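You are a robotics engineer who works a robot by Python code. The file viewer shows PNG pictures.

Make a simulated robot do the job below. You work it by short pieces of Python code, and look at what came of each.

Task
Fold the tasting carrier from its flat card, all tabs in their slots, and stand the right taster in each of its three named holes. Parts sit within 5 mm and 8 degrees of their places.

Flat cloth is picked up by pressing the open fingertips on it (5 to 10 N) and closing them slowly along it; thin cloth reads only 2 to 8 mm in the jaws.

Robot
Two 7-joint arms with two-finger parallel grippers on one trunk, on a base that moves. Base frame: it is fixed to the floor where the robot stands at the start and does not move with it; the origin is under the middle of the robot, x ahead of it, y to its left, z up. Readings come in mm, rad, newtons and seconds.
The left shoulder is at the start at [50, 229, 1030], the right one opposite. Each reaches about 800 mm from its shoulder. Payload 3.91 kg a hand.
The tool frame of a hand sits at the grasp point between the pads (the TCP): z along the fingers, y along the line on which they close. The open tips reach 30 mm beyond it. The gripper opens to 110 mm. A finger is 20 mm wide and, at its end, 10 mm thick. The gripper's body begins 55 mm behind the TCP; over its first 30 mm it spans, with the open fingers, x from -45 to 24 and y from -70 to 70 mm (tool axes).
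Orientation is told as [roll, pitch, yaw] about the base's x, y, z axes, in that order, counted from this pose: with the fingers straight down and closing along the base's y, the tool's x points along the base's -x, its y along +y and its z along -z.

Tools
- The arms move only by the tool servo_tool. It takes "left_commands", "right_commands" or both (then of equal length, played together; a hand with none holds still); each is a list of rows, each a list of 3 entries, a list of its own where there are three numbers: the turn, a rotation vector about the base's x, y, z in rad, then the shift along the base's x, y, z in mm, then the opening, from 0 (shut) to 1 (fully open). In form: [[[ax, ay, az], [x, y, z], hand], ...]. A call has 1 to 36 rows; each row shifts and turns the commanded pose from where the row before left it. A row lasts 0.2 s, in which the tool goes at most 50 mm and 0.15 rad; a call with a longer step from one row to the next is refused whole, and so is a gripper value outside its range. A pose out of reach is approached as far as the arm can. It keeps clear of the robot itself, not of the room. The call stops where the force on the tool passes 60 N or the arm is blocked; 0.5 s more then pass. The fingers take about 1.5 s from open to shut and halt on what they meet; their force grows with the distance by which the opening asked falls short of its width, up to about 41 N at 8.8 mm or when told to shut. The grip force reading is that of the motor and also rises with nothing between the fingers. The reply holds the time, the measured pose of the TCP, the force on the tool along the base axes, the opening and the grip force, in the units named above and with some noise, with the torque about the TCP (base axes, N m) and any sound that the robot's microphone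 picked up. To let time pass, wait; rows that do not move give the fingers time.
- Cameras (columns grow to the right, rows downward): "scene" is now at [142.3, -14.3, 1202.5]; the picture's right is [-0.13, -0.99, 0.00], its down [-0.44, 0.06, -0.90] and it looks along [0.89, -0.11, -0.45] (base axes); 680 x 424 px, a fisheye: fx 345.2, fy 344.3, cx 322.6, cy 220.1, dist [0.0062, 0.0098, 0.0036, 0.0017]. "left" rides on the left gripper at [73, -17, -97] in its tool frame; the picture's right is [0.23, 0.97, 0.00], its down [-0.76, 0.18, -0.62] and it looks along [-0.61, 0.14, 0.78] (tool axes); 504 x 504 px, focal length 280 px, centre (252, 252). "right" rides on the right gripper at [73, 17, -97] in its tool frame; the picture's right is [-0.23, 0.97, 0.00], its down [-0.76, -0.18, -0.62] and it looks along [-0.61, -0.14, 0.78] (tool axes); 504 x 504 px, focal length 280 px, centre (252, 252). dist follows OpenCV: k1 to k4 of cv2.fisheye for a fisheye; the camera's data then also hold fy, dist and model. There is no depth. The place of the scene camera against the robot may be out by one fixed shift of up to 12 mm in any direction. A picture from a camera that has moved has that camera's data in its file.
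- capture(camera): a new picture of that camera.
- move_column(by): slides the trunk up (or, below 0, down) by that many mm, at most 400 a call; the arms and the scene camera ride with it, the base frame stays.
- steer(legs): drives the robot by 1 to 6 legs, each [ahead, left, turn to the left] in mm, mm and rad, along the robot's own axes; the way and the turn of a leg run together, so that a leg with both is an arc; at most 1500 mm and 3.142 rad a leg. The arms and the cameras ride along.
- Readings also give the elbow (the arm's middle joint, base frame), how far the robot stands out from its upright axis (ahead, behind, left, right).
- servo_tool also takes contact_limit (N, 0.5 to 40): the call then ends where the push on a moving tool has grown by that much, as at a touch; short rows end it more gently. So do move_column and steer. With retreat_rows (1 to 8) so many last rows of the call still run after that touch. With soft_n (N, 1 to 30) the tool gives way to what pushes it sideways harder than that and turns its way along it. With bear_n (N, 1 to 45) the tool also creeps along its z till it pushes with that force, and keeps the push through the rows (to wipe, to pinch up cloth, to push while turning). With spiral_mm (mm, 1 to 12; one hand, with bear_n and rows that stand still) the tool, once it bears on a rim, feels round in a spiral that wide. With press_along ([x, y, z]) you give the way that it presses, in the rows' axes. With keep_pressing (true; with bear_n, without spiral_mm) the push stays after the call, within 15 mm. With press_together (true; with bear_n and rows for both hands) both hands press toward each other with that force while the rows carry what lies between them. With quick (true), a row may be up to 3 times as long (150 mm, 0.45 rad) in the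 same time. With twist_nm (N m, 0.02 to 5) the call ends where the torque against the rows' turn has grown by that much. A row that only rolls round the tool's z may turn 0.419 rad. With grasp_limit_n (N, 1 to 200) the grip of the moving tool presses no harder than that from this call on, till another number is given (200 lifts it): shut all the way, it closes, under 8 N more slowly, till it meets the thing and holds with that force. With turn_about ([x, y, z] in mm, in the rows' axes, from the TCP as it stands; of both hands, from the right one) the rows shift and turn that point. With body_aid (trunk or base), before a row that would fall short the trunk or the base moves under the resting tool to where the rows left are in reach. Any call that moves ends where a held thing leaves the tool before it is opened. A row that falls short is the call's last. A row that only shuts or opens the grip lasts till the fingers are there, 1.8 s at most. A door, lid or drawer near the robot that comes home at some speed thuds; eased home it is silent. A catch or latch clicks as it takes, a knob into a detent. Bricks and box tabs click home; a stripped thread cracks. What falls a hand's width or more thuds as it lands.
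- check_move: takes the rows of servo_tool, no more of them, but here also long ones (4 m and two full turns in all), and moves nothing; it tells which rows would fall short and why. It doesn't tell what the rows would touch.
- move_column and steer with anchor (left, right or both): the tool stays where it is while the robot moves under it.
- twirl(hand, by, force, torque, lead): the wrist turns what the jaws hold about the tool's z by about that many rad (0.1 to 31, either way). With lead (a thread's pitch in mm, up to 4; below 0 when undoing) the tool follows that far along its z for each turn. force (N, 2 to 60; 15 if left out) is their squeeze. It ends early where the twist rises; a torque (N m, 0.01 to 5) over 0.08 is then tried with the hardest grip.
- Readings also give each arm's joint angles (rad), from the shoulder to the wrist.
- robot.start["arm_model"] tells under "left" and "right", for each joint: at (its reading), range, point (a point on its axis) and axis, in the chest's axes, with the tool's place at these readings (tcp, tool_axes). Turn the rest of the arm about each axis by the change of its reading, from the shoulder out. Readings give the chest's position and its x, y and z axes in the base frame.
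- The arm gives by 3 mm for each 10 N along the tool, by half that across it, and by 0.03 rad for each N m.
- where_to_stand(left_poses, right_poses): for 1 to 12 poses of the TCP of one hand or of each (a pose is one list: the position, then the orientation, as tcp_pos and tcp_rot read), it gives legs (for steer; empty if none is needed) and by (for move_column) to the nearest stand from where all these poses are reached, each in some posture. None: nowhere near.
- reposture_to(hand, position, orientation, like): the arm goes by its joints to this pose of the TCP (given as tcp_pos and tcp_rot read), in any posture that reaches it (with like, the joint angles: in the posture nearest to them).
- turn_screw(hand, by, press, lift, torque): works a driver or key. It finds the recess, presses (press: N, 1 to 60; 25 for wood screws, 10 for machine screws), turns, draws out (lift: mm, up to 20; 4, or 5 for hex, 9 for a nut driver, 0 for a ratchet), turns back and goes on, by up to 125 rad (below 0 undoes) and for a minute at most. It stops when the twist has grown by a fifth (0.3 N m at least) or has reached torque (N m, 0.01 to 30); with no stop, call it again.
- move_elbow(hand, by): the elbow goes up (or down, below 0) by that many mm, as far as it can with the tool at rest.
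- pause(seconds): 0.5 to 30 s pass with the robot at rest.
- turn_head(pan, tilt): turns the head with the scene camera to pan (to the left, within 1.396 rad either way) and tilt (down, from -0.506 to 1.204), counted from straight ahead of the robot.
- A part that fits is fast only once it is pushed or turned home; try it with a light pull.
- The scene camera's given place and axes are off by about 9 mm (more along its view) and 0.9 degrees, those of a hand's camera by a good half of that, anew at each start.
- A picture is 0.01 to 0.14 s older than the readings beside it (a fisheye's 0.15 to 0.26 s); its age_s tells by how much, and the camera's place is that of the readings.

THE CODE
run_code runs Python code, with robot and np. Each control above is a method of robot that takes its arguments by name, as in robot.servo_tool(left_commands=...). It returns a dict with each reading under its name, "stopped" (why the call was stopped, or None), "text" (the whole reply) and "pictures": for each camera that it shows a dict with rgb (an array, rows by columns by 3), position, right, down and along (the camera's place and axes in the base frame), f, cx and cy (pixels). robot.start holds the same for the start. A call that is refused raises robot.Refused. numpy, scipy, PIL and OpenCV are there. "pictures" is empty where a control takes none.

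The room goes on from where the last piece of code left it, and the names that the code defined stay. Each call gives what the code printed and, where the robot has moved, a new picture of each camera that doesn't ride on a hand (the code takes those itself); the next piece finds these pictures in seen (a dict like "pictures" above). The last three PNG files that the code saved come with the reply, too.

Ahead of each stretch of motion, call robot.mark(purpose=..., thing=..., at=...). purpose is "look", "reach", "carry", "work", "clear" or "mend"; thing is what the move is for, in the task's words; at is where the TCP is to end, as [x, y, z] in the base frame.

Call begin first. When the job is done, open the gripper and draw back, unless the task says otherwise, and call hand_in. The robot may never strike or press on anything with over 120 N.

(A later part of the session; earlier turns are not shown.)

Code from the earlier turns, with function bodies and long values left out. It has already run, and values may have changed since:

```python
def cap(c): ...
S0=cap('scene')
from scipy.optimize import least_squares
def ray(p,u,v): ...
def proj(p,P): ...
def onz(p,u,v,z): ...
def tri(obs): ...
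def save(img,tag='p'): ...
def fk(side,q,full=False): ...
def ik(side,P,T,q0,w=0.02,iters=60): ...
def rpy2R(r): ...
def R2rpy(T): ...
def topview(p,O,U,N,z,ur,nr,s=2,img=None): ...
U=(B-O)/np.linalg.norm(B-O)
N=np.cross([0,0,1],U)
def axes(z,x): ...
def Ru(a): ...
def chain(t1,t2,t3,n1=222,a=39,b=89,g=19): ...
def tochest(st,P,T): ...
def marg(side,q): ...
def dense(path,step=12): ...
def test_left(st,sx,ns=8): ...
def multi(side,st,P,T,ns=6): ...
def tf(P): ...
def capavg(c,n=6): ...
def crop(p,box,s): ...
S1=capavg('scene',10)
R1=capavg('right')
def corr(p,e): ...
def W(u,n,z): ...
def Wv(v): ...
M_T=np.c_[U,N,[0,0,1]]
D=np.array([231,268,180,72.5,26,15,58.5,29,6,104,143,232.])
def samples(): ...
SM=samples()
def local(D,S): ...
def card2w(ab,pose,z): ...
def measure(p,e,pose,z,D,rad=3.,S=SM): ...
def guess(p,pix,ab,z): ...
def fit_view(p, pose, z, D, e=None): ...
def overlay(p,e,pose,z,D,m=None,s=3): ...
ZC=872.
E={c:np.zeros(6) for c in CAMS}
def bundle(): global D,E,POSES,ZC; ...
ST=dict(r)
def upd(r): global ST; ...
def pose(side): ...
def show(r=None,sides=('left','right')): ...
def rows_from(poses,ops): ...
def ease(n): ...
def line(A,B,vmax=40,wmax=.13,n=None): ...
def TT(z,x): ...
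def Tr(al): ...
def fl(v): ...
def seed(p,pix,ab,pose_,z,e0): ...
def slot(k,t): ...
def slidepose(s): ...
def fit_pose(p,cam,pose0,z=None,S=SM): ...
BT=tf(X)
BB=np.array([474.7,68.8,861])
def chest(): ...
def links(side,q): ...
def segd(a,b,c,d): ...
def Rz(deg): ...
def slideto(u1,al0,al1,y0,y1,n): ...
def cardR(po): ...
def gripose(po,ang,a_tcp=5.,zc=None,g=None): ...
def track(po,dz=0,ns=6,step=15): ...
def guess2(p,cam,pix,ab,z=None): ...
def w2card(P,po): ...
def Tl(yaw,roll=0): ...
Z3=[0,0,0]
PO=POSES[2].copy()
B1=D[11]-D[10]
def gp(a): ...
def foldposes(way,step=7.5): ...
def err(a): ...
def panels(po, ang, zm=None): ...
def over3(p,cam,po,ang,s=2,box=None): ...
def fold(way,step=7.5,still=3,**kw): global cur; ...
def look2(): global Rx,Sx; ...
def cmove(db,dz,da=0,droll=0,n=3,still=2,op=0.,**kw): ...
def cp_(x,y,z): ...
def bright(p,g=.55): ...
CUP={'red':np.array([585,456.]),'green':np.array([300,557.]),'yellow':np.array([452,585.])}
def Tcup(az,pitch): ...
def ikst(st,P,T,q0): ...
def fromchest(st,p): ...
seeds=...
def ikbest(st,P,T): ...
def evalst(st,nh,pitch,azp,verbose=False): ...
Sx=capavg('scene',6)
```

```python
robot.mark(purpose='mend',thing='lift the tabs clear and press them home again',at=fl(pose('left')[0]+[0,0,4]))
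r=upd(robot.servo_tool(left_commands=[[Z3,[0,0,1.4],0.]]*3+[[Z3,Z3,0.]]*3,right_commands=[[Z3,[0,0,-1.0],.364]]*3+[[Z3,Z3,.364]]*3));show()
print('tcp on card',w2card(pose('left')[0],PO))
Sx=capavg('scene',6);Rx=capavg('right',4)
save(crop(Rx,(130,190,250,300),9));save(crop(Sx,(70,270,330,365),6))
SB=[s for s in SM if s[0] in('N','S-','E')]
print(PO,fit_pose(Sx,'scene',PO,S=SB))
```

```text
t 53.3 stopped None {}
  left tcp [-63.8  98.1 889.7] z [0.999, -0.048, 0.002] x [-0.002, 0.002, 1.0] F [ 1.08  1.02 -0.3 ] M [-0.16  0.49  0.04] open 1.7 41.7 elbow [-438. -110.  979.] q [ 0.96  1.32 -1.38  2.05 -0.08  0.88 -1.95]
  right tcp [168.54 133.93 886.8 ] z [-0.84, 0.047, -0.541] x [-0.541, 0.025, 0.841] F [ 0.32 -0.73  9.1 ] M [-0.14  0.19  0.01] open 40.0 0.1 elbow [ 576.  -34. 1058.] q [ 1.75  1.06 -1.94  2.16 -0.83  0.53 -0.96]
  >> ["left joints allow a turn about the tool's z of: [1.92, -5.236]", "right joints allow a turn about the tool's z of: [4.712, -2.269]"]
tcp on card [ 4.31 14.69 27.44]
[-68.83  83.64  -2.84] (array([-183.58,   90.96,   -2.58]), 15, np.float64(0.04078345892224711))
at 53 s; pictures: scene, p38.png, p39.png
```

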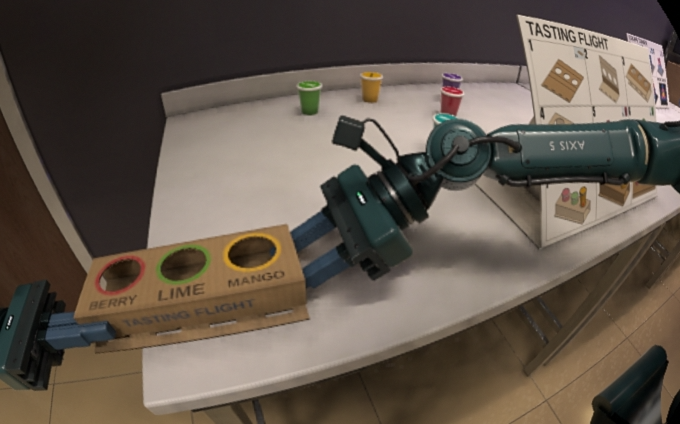

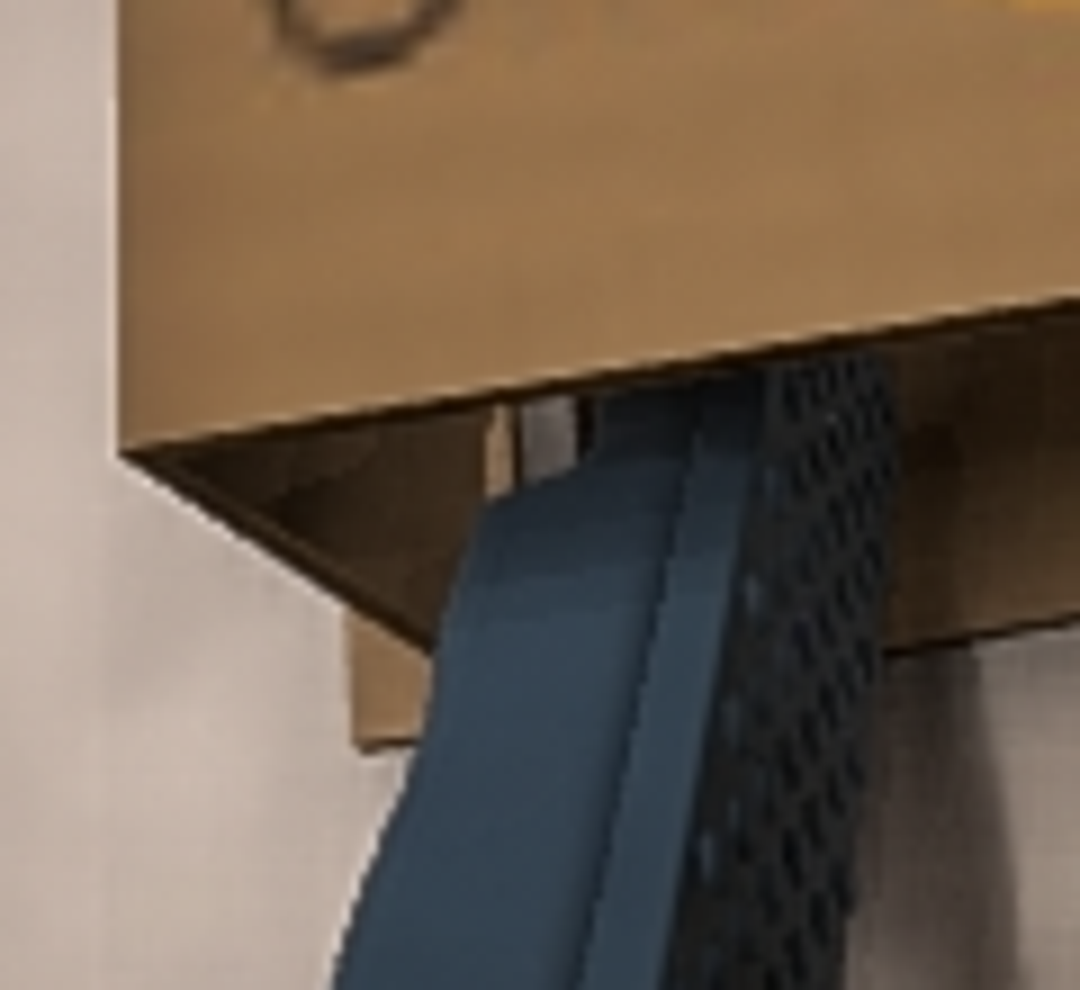

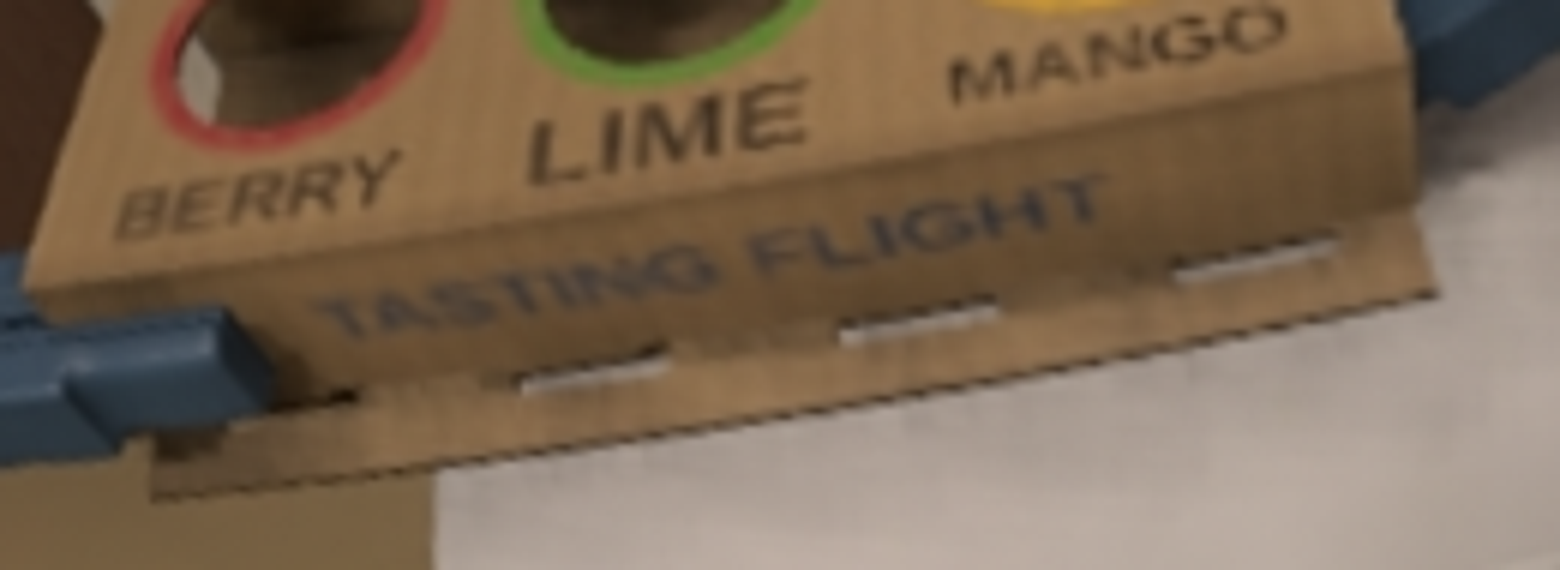

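```python
Sq=corr(Sx,E['scene']);Rq=corr(Rx,E['right'])
sp_=lambda x,y,z=0:w2card(onz(Sq,70+x/6-.5,270+y/6-.5,ZC+z),PO)
rp_=lambda x,y,z=0:w2card(onz(Rq,130+x/9-.5,190+y/9-.5,ZC+z),PO)
print('scene lip corners',sp_(150,496),sp_(1439,290))
print('right: corner',rp_(353,746),'slot',rp_(513,440),rp_(577,440),'tab',rp_(487,460,6.5),'crease3',rp_(120,450,27.4+19.4))
print('scene crease3',sp_(24,287,46.8),sp_(1410,63,46.8))
P,T=pose('left');print(w2card(P,PO),w2card(P+30*T[:,2],PO))
```

```text
scene lip corners [1.1 2.7 0. ] [230.57   3.91   0.  ]
right: corner [230.41   4.13   0.  ] slot [211.91  15.63   0.  ] [212.76  19.92   0.  ] tab [215.87  16.49   6.5 ] crease3 [230.15  15.96  46.8 ]
scene crease3 [ 0.76 14.93 46.8 ] [230.33  15.05  46.8 ]
[ 4.31 14.69 27.44] [34.31 14.74 27.52]
at 53 s; pictures: none, as the robot has not moved
```

```python
v=(cardR(PO)@np.array([0,1.9,-4.4])/3).tolist()
robot.mark(purpose='work',thing='press the tabs home in their slots',at=fl(pose('left')[0]+[0,0,-8]))
r=upd(robot.servo_tool(left_commands=[[Z3,v,0.]]*3+[[Z3,Z3,0.]]*2,right_commands=[[Z3,[0,0,-1.2],.364]]*3+[[Z3,Z3,.364]]*2))
def brief():
    print(ST['clock'],w2card(pose('left')[0],PO),'F',M_T.T@np.array(ST['left_contact_force']),'M',M_T.T@np.array(ST['left_wrist_torque']),'Fr',M_T.T@np.array(ST['right_contact_force']),ST.get('heard'),ST['stopped'])
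brief()
for i in range(7):
    r=upd(robot.servo_tool(left_commands=[[Z3,[0,0,-1.3],0.]]+[[Z3,Z3,0.]]*2));brief()
    if ST['left_contact_force'][2]>13:break
Sx=capavg('scene',6);Rx=capavg('right',4)
save(crop(Rx,(130,190,250,300),9));save(crop(Sx,(70,270,330,365),6))
```

```text
54.4 [ 5.64 16.04 23.14] F [ 1.07 -1.17  0.6 ] M [-0.03  0.44  0.05] Fr [ 0.73 -0.66 15.5 ] None None
55.1 [ 4.08 16.03 21.64] F [-0.32 -1.02  0.3 ] M [-0.05  0.45 -0.03] Fr [ 0.17 -1.13 14.5 ] None None
55.8 [ 5.87 16.26 18.94] F [-0.55 -0.24  0.3 ] M [-0.05  0.45  0.01] Fr [-0.85 -0.05 14.6 ] None None
56.5 [ 4.57 16.61 21.14] F [ 1.82 -2.37  2.4 ] M [-0.04  0.49  0.  ] Fr [ 0.08 -1.17 14.6 ] click, click, click, click None
57.2 [ 4.57 16.61 21.14] F [ 1.16 -1.13  1.6 ] M [-0.03  0.48 -0.02] Fr [ 0.34 -1.27 15.4 ] None None
57.9 [ 4.89 15.32 18.54] F [ 2.33 -0.06  3.4 ] M [ 0.16  0.43 -0.05] Fr [-0.12  0.27 14.8 ] None None
58.6 [ 4.89 15.32 18.44] F [ 0.82 -1.6  10.1 ] M [ 0.13  0.5  -0.01] Fr [ 0.64  1.27 14.9 ] None None
59.3 [ 4.89 15.32 18.44] F [ 1.02  0.67 12.8 ] M [ 0.11  0.51 -0.05] Fr [ 0.64  0.28 15.1 ] None None
at 59 s; pictures: scene, p40.png, p41.png
```

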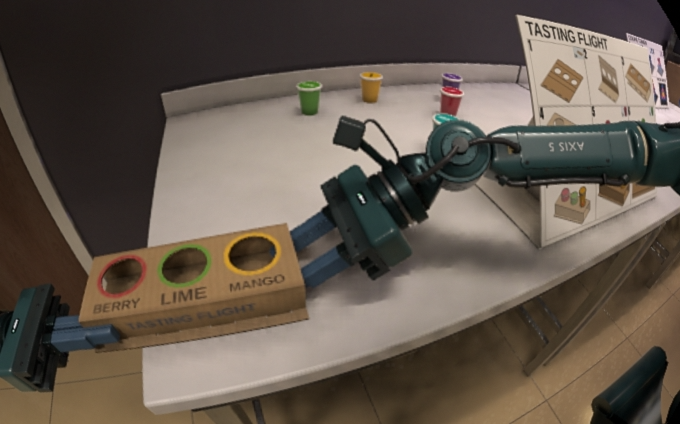

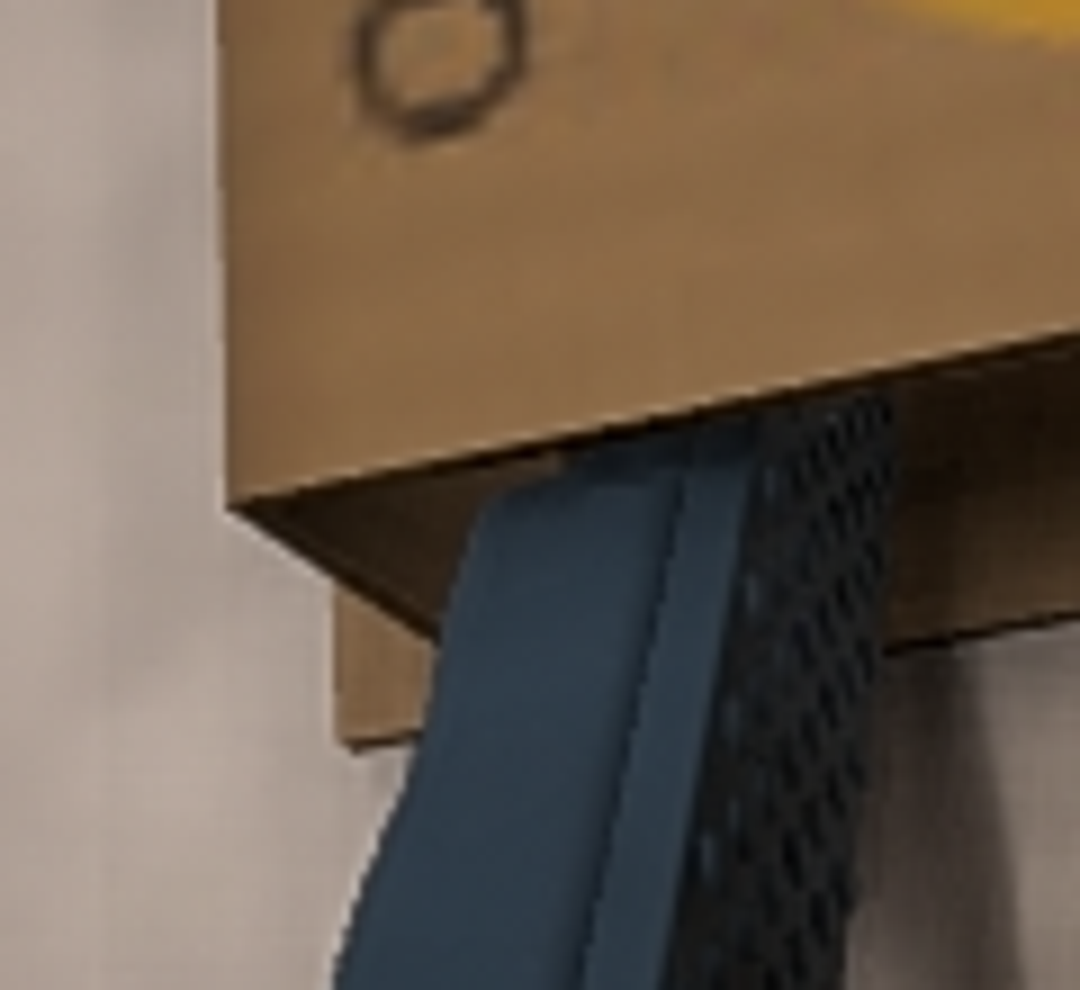

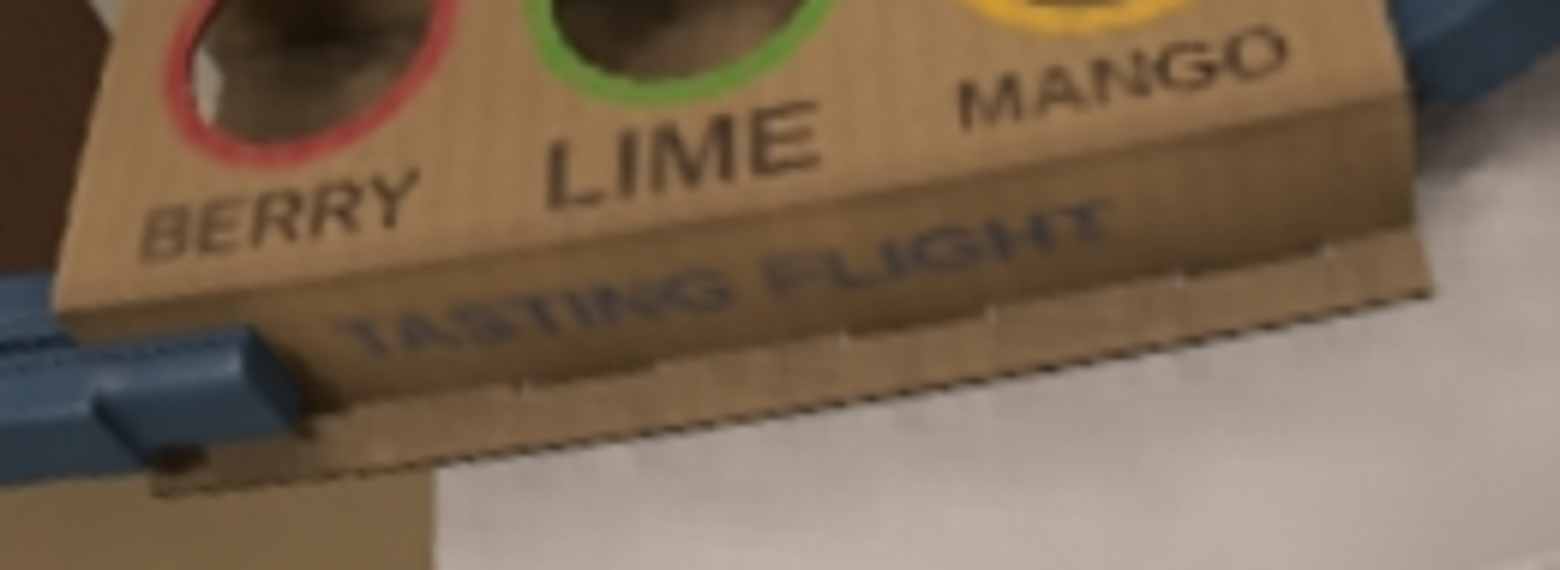

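```python
Rc_=cardR(PO);Pn,Tn=pose('right')
lrows=[[(Rc_@np.array([0,np.radians(.4),0])).tolist(),[0,0,1.3],0.]]*2+[[Z3,Z3,0.]]*4+[[Z3,[0,0,2.],0.]]*3+[[Z3,Z3,0.]]*2
rrows=[[Z3,Z3,.364]]*2+[[Z3,(Rc_@np.array([1.5,0,5.5])).tolist(),.364]]+[[Z3,(Rc_@np.array([11,0,4.])).tolist(),.364]]*3+[[Z3,Z3,.364]]*5
robot.mark(purpose='work',thing='light pull on the tabs',at=fl(pose('left')[0]+[0,0,6]))
r=upd(robot.servo_tool(left_commands=lrows,right_commands=rrows));show();brief()
Sx=capavg('scene',6);Rx=capavg('right',4)
save(crop(Rx,(100,60,400,300),4));save(crop(Sx,(70,210,330,365),6))
```

```text
t 61.6 stopped None {}
  left tcp [-62.94 102.09 884.9 ] z [0.999, -0.046, -0.0] x [0.0, 0.0, 1.0] F [ 0.29 -0.42  0.6 ] M [-0.01  0.04 -0.01] open 1.7 41.7 elbow [-440. -110.  978.] q [ 0.95  1.31 -1.38  2.04 -0.08  0.89 -1.95]
  right tcp [202.17 133.1  896.  ] z [-0.835, 0.05, -0.548] x [-0.547, 0.025, 0.837] F [ 0.25 -0.33 -1.4 ] M [ 0.04 -0.01  0.  ] open 39.8 0.1 elbow [ 592.  -63. 1050.] q [ 1.75  1.17 -1.89  2.15 -0.79  0.65 -1.02]
  >> ["left joints allow a turn about the tool's z of: [1.92, -5.236]", "right joints allow a turn about the tool's z of: [4.538, -2.094]"]
61.6 [ 4.96 18.72 22.64] F [ 0.29 -0.42  0.6 ] M [-0.01  0.04 -0.01] Fr [ 0.25 -0.33 -1.4 ] None None
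at 62 s; pictures: scene, p42.png, p43.png
```

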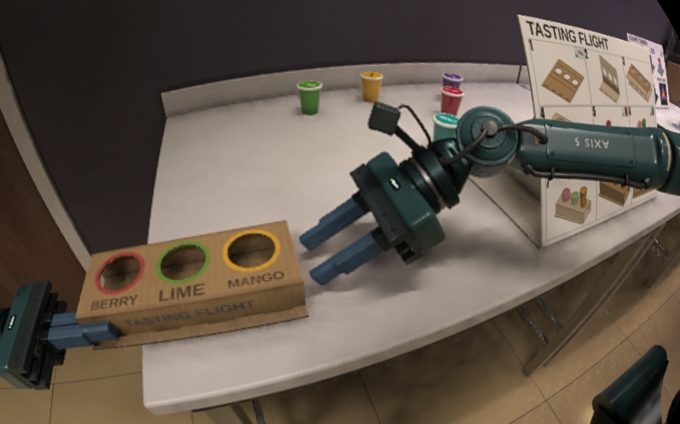

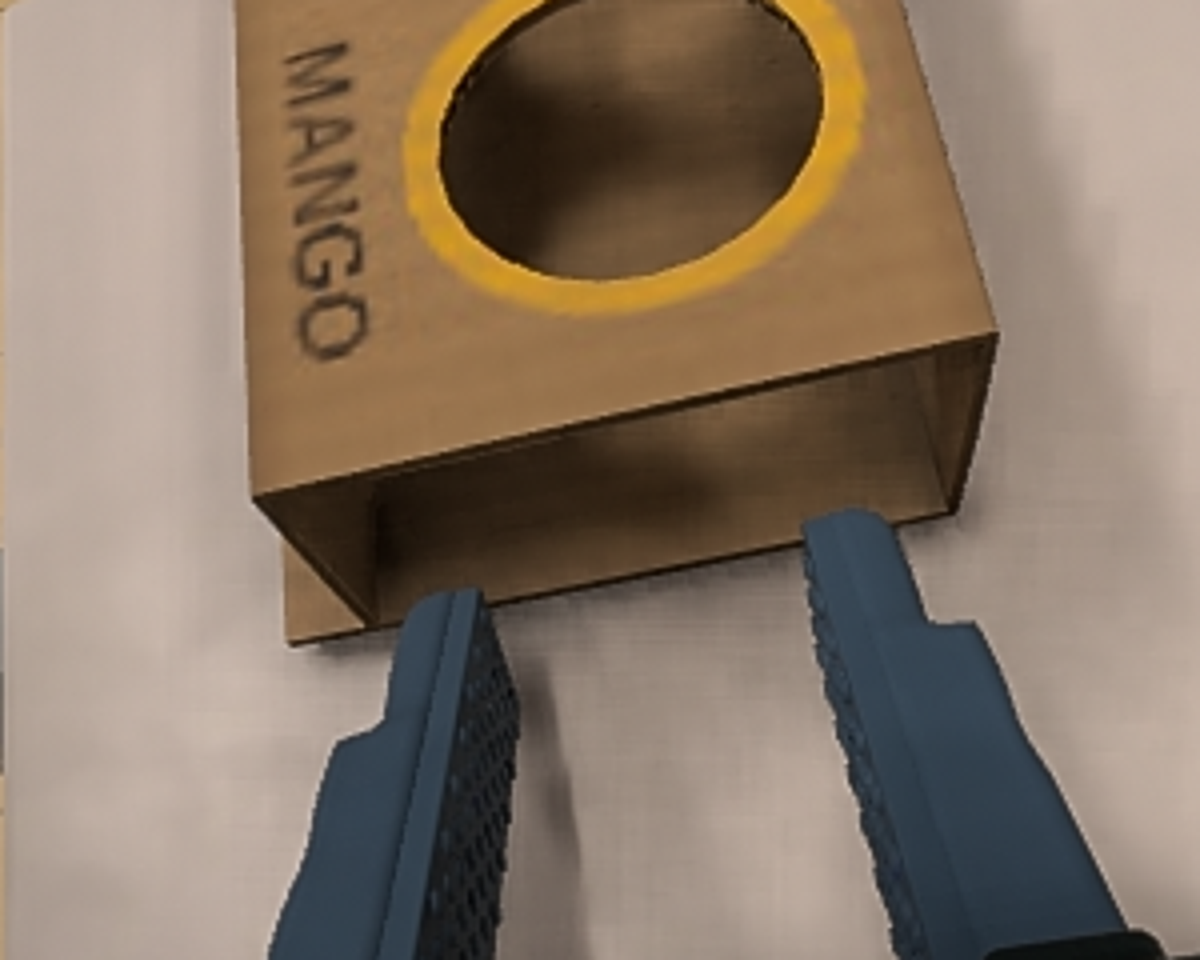

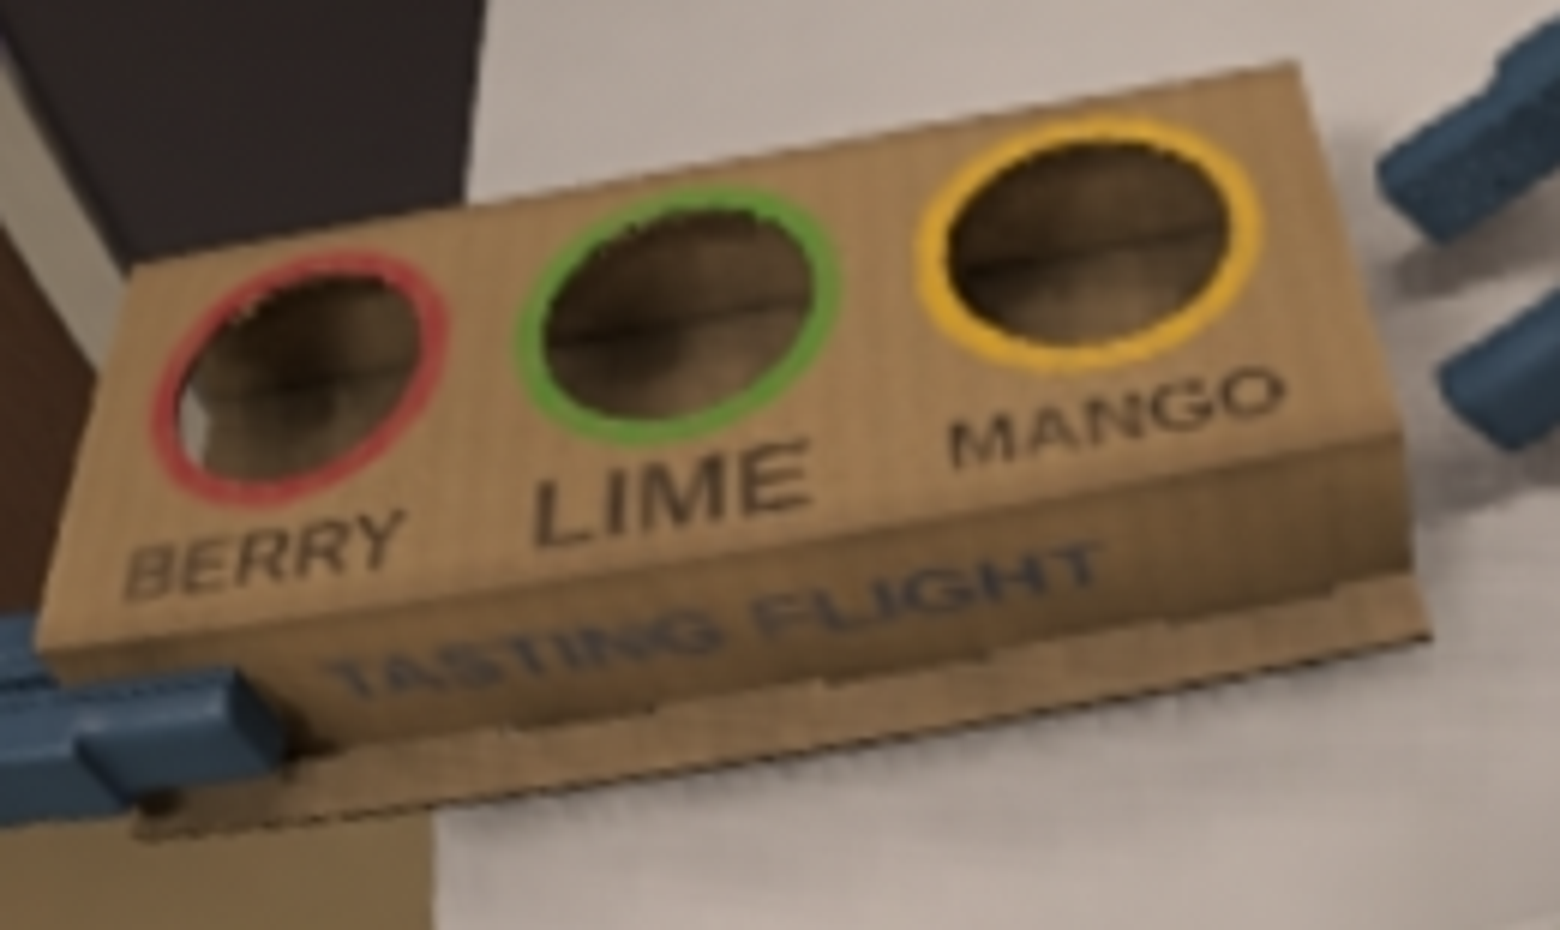

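```python
Rq=corr(Rx,E['right'])
def onend(q,x,y,po,a):
    o,d=ray(q,x,y);n=cardR(po)[:,0];p0=card2w(np.array([[a,0.]]),po,ZC)[0];return w2card(o+d*((p0-o)@n)/(d@n),po)
for nm,(x,y) in dict(lip=(289,644),w2=(372,624),c3=(256,498),c2=(995,335),c1=(955,512)).items():print(nm,onend(Rq,100+x/4-.5,60+y/4-.5,PO,230.2))
Pl,Tl_=pose('left');Tend=Tl(0,270);Pend=W(23,286,881.3)
lp=[(Pl,Tl_)]+line((Pl+[0,0,4],Tl_),(Pend+[0,0,7],Tend),n=10)+[(Pend+[0,0,3],Tend),(Pend,Tend)]
Pn,Tn=pose('right')
rp=line((Pn,Tn),(W(250,70,1185),Tr(70)),n=len(lp)-1)
lrows=rows_from(lp,[0]*99);rrows=rows_from(rp,[.364]*99)
print(robot.check_move(left_commands=lrows,right_commands=rrows)['text'])
c,A=chest();q=np.array(ST['right_joint angles'])
for Pp,Tp in rp[::3]:
    q,e1,e2=ik('right',A.T@(Pp-c),A.T@Tp,q,w=0);Lk=links('right',q);print(Lk[3],Lk[5],segd(Lk[3],Lk[5],BB,BT).round())
```

```text
lip [230.2    5.93   5.86]
w2 [230.2   19.76   6.81]
c3 [230.2   19.62  43.33]
c2 [230.2  106.91  43.  ]
c1 [230.2  106.66   4.78]
every row is in reach
[ 592.51  -60.9  1051.47] [ 360.86  123.65 1000.06] 95.0
[ 593.26  -71.35 1084.25] [ 355.62  112.73 1080.53] 135.0
[ 585.3   -74.46 1121.04] [ 345.95   99.49 1174.15] 185.0
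[ 567.32  -72.5  1162.16] [ 333.12   86.06 1264.02] 235.0
[ 539.12  -71.56 1205.99] [ 317.76   72.38 1349.69] 282.0
at 62 s; pictures: scene
```

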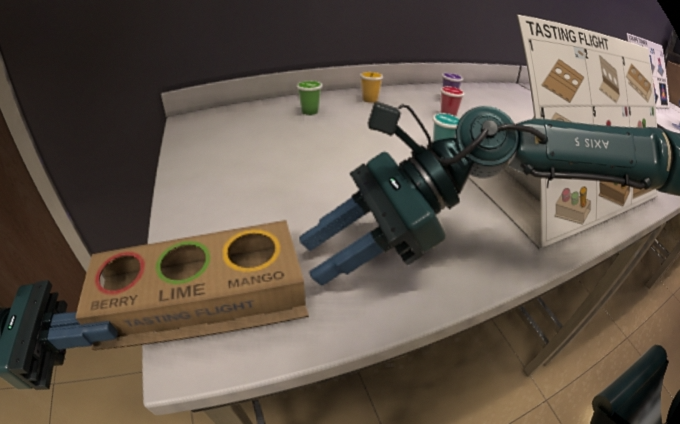

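```python
robot.mark(purpose='carry',thing='folded tasting carrier',at=fl(Pend))
r=upd(robot.servo_tool(left_commands=lrows+[[Z3,Z3,0.]]*2,right_commands=rrows+[[Z3,Z3,.364]]*2));show()
Sx=capavg('scene',5);Lx=capavg('left',3)
save(crop(Sx,(110,130,350,270),6));save(crop(Lx,(0,0,504,504),2))
```

```text
t 65.0 stopped None {}
  left tcp [ 23.53 285.65 881.5 ] z [1.0, -0.004, 0.003] x [-0.003, -0.0, 1.0] F [-0.78 -0.46  2.  ] M [ 0.18 -0.41  0.02] open 1.7 41.4 elbow [-329.   39.  936.] q [ 1.16  0.71 -1.4   1.35 -0.15  0.94 -1.78]
  right tcp [ 251.64   66.76 1185.5 ] z [-0.344, -0.004, -0.939] x [-0.939, 0.003, 0.344] F [-0.07  0.41  0.1 ] M [-0.03 -0.01 -0.02] open 39.8 0.1 elbow [ 535.  -72. 1213.] q [ 2.55  0.85 -1.68  1.74 -0.6   1.74 -0.46]
  >> ["left joints allow a turn about the tool's z of: [1.571, -5.411]", "right joints allow a turn about the tool's z of: [3.665, -2.793]"]
at 65 s; pictures: scene, p44.png, p45.png
```

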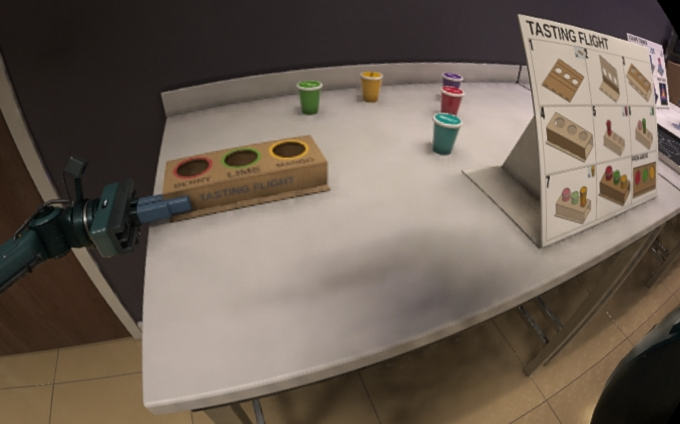

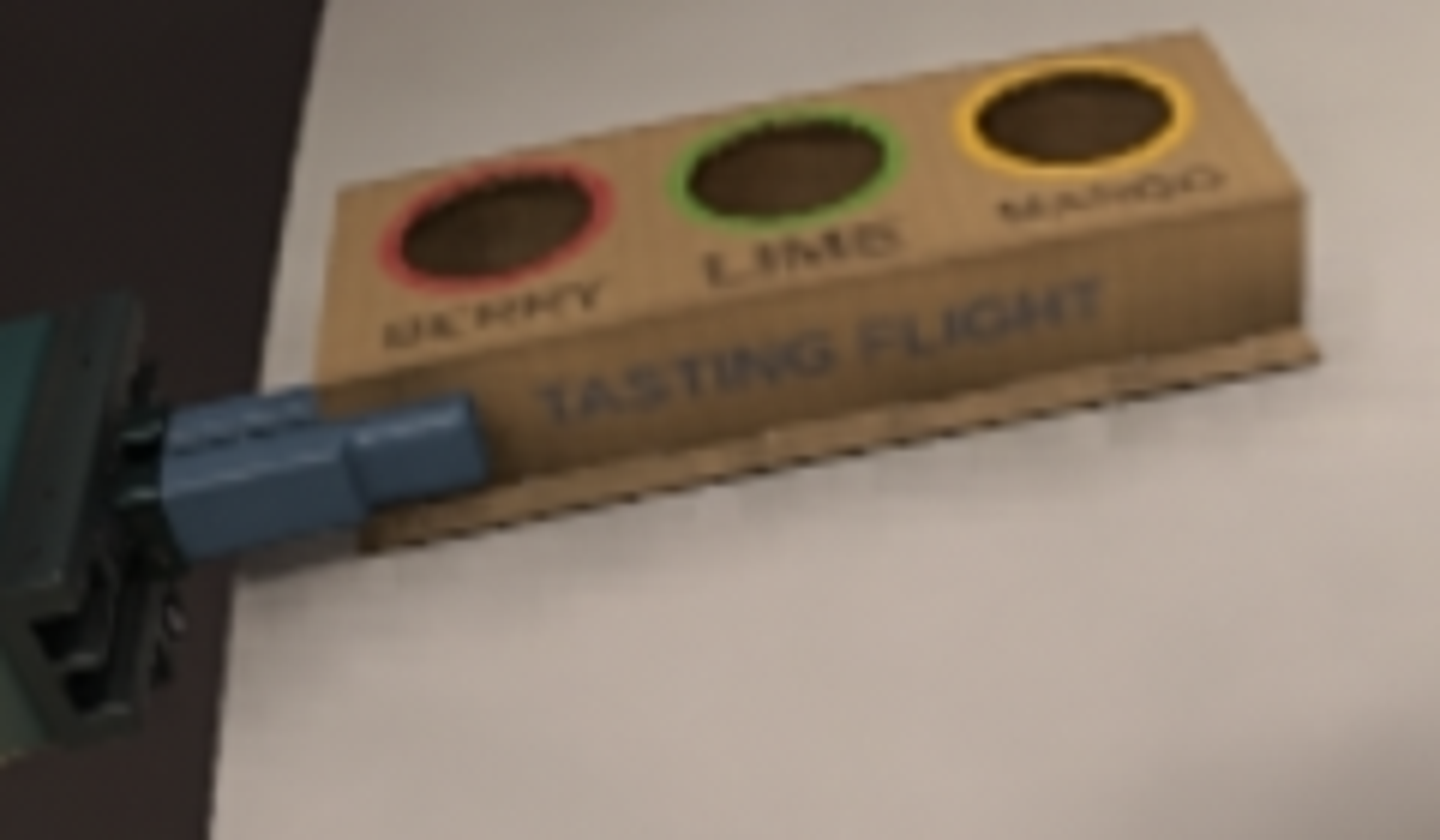

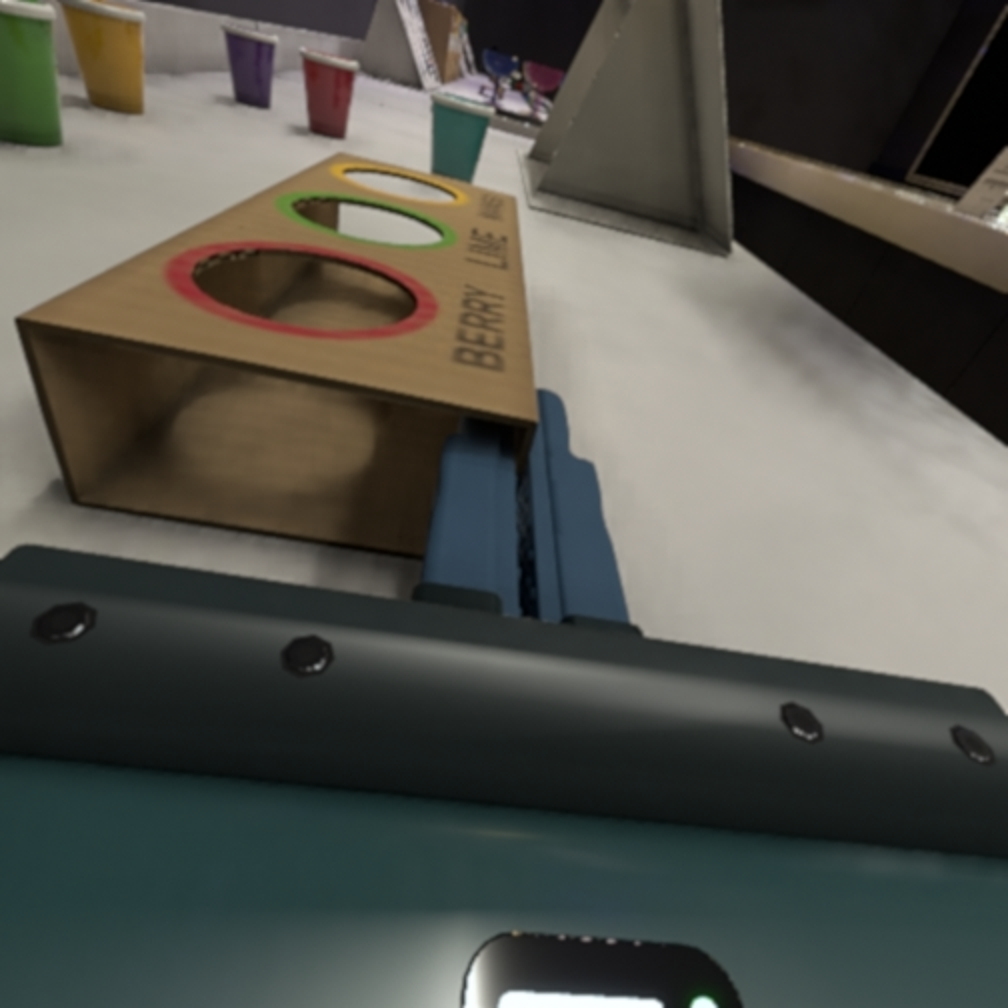

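```python
Pl,Tl_=pose('left')
robot.mark(purpose='clear',thing='folded tasting carrier',at=fl(Pl-55*U))
rows=[[Z3,Z3,.14]]+[[Z3,(-k*U+[0,0,.4]).tolist(),.14] for k in(8,16,18,13)]
r=upd(robot.servo_tool(left_commands=rows));show(sides=['left'])
Sx=capavg('scene',8);Lx=capavg('left',4)
save(crop(Sx,(110,130,350,270),6));save(crop(Lx,(0,0,380,300),4))
```

```text
t 66.7 stopped None {}
  left tcp [-32.56 285.81 882.6 ] z [1.0, -0.002, -0.007] x [0.007, 0.005, 1.0] F [ 0.32  1.02 -0.5 ] M [-0.02  0.   -0.02] open 15.6 0.1 elbow [-352.   20.  940.] q [ 1.15  0.81 -1.38  1.32 -0.16  1.06 -1.77]
  >> ["left joints allow a turn about the tool's z of: [1.571, -5.236]"]
at 67 s; pictures: scene, p46.png, p47.png
```

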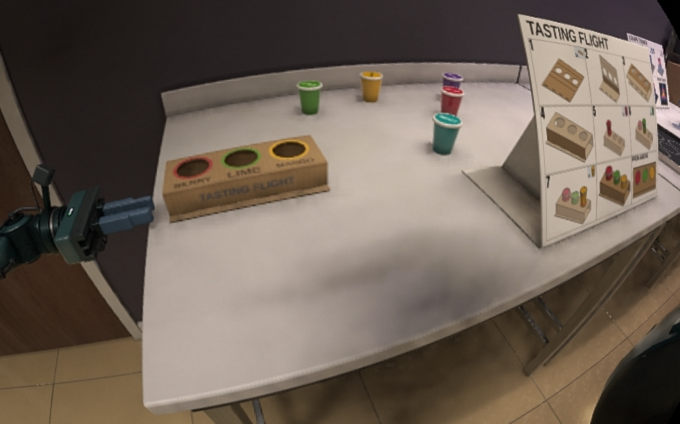

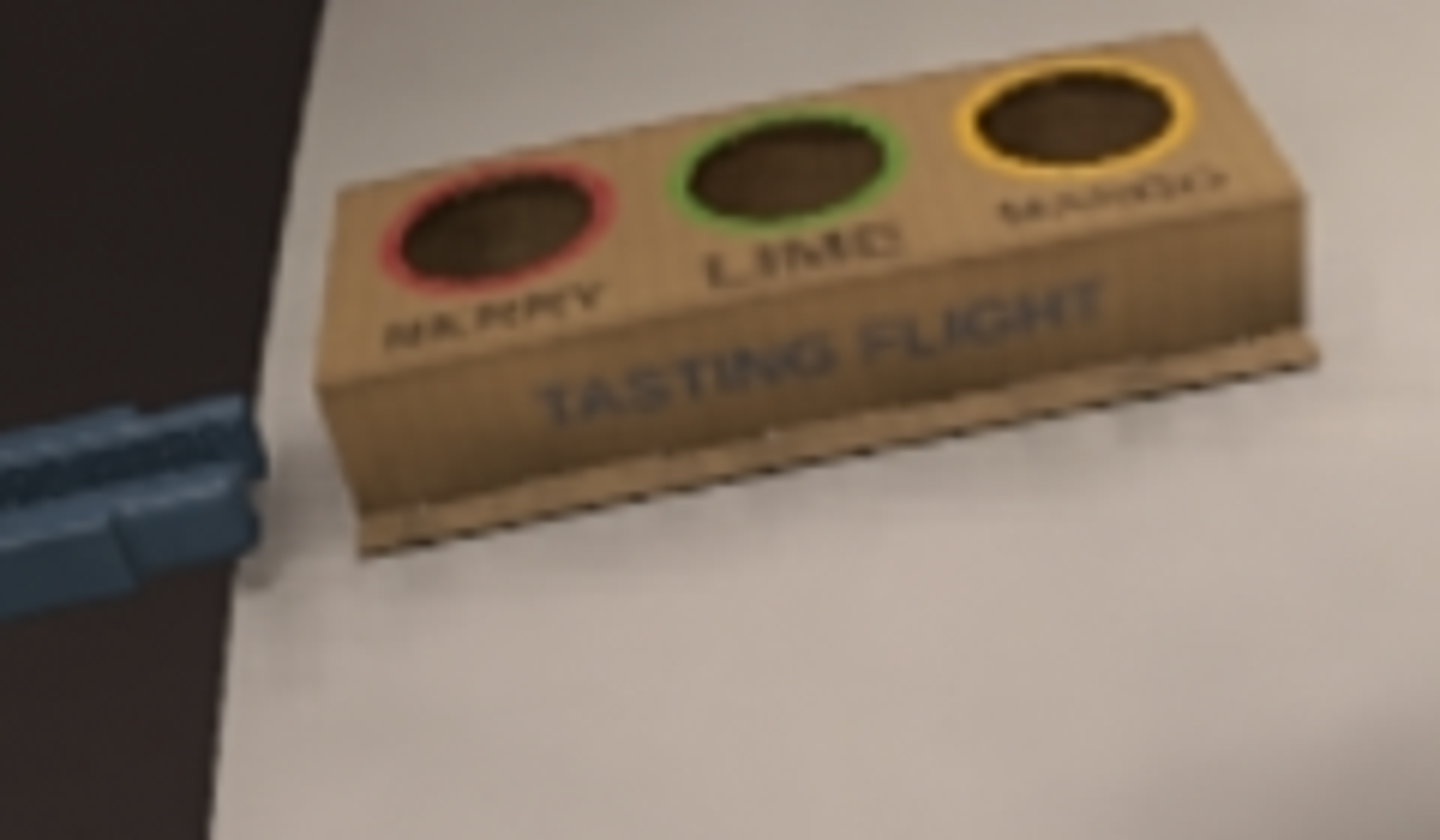

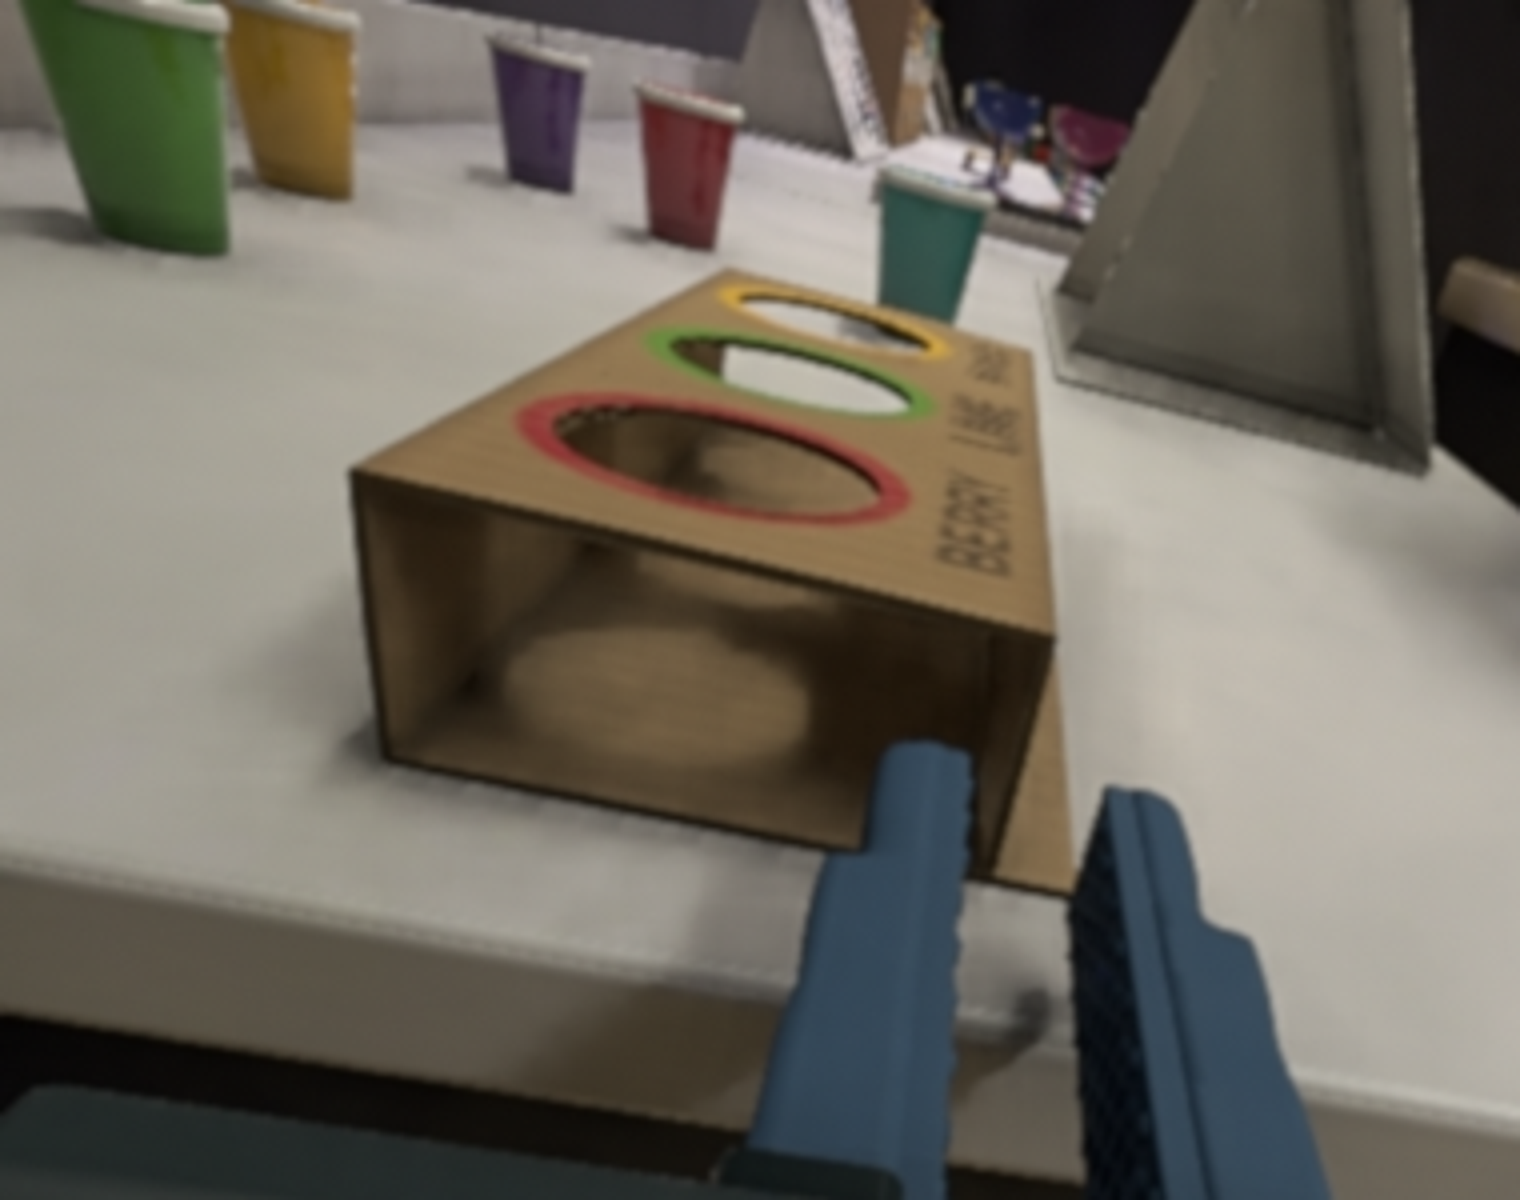

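```python
Lq=corr(Lx,E['left']);Sq=corr(Sx,E['scene'])
def boxpts(v):
    po=v[:3];sh=np.radians(v[3]);h=v[4];d=h*np.tan(sh);Wd=D[0];b2=D[9]+.5;b3=D[9]-B1-.5
    g=lambda a,b,z:card2w(np.array([[a,b]]),po,ZC+z)[0]
    return dict(c2l=g(0,b2+d,h),c3l=g(0,b3+d,h),c2r=g(Wd,b2+d,h),c3r=g(Wd,b3+d,h),c1l=g(0,b2,-1.5),w2l=g(0,b3+.5,0),lipl=g(0,0,-.5),lipr=g(Wd,0,-.5))
obsL={k:np.array(v)/4-.5 for k,v in dict(c2l=(353,470),c3l=(1053,637),c1l=(385,760),w2l=(986,876),c2r=(727,269),c3r=(1032,352)).items()}
obsS={k:np.array(v)/6-.5+[110,130] for k,v in dict(c3l=(316,385),c2l=(338,189),c2r=(1200,28),c3r=(1307,190),lipl=(360,554),lipr=(1321,358)).items()}
for nm,q,ob in(('left',Lq,obsL),('scene',Sq,obsS)):
    f=lambda v:np.concatenate([proj(q,boxpts(v)[k])[0]-p for k,p in ob.items()])
    rr=least_squares(f,[19,272,0,0,38]);print(nm,rr.x,abs(rr.fun).max())
    if nm=='left':BOX=rr.x
for k,p in obsL.items():
    if k.endswith('l'):print(k,onend(Lq,*p,BOX[:3],0))
# cups: lid centres
R1c=corr(R1,E['right']);S1c=corr(S1,E['scene']);S0c=corr(S0,E['scene'])
for nm,ob in dict(red=[(S1c,130+1617/5-.5,60+153/5-.5),(R1c,475/3-.5,980/3-.5),(Lq,690/4-.5,100/4-.5)],
   teal=[(S1c,130+1593/5-.5,60+295/5-.5),(R1c,549/3-.5,820/3-.5),(Lq,935/4-.5,182/4-.5)],
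   green=[(S1c,130+901/5-.5,60+120/5-.5),(S0c,250+775/5-.5,130+119/5-.5),(Lq,120/4-.5,0)],
   yellow=[(S1c,130+1212/5-.5,60+73/5-.5),(S0c,250+1030/5-.5,130+135/5-.5)],
   purple=[(S1c,130+1617/5-.5,60+80/5-.5),(Lq,540/4-.5,48/4-.5)]).items():
    X,res=tri(ob);print(nm,tf(X),res,tf(onz(ob[0][0],ob[0][1],ob[0][2],924)))
```

```text
left [ 19.35 272.11  -0.12  -0.31  38.12] 0.6215783820011325
scene [ 18.86 271.89   0.26  -0.09  38.34] 0.2659715595737566
c2l [ -0.   101.75  38.32]
c3l [-0.   12.88 38.23]
c1l [ -0.   102.17  -1.62]
w2l [ 0.   13.44 -0.47]
red [587.15 459.86 919.46] [1.8, 1.6, 0.4] [579.55 452.65 924.  ]
teal [479.88 329.94 920.44] [0.9, 1.5, 0.7] [474.85 324.94 924.  ]
green [297.55 555.71 921.32] [2.0, 4.0, 4.1] [297.79 549.35 924.  ]
yellow [445.85 572.33 927.03] [1.4, 1.4] [448.07 577.18 924.  ]
purple [656.65 554.75 920.28] [1.3, 1.3] [650.56 547.89 924.  ]
at 67 s; pictures: none, as the robot has not moved
```

```python
BOX=np.array([19.2,272.0,0.0,-.2,38.2])
c,A=chest();now=tf(c);hd=ST['robot x, y, heading'][2];h0=np.arctan2(N[1],N[0])-hd
st0=(now[0],now[1],h0,1030);st1=(420,-168,.12,1030)
Pc,Tc=tochest(st1,[400,385,1035],Tcup(42,47))
Ptr=c+A@Pc;Ttr=A@Tc;print(tf(Ptr))
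ps=line(pose('left'),(Ptr,Ttr),wmax=.14)
ops=np.r_[.14,.14,np.linspace(.25,.72,len(ps)-3)]
rows=rows_from(ps,ops);print(len(rows),robot.check_move(left_commands=rows)['text'])
robot.mark(purpose='reach',thing='BERRY taster',at=fl(W(575,448,935)))
r=upd(robot.servo_tool(left_commands=rows));show()
Lt=capavg('left',3);save(crop(Lt,(0,0,504,504),2))
```

```text
[   4.3   302.63 1036.9 ]
10 every row is in reach
t 69.2 stopped None {}
  left tcp [   3.81  300.75 1036.7 ] z [0.394, 0.552, -0.735] x [0.428, 0.598, 0.678] F [-0.35  0.28  0.2 ] M [0.   0.02 0.  ] open 79.0 0.2 elbow [-241.  -30. 1283.] q [ 2.62  0.35 -2.56  1.76 -0.7   0.41  0.13]
  right tcp [ 251.47   67.13 1185.1 ] z [-0.344, -0.004, -0.939] x [-0.939, 0.003, 0.344] F [ 0.06 -0.63 -0.1 ] M [-0.   -0.07 -0.03] open 39.8 0.1 elbow [ 535.  -72. 1214.] q [ 2.54  0.85 -1.68  1.74 -0.6   1.74 -0.46]
  >> ["left joints allow a turn about the tool's z of: [3.491, -2.793]"]
at 69 s; pictures: scene, p48.png
```

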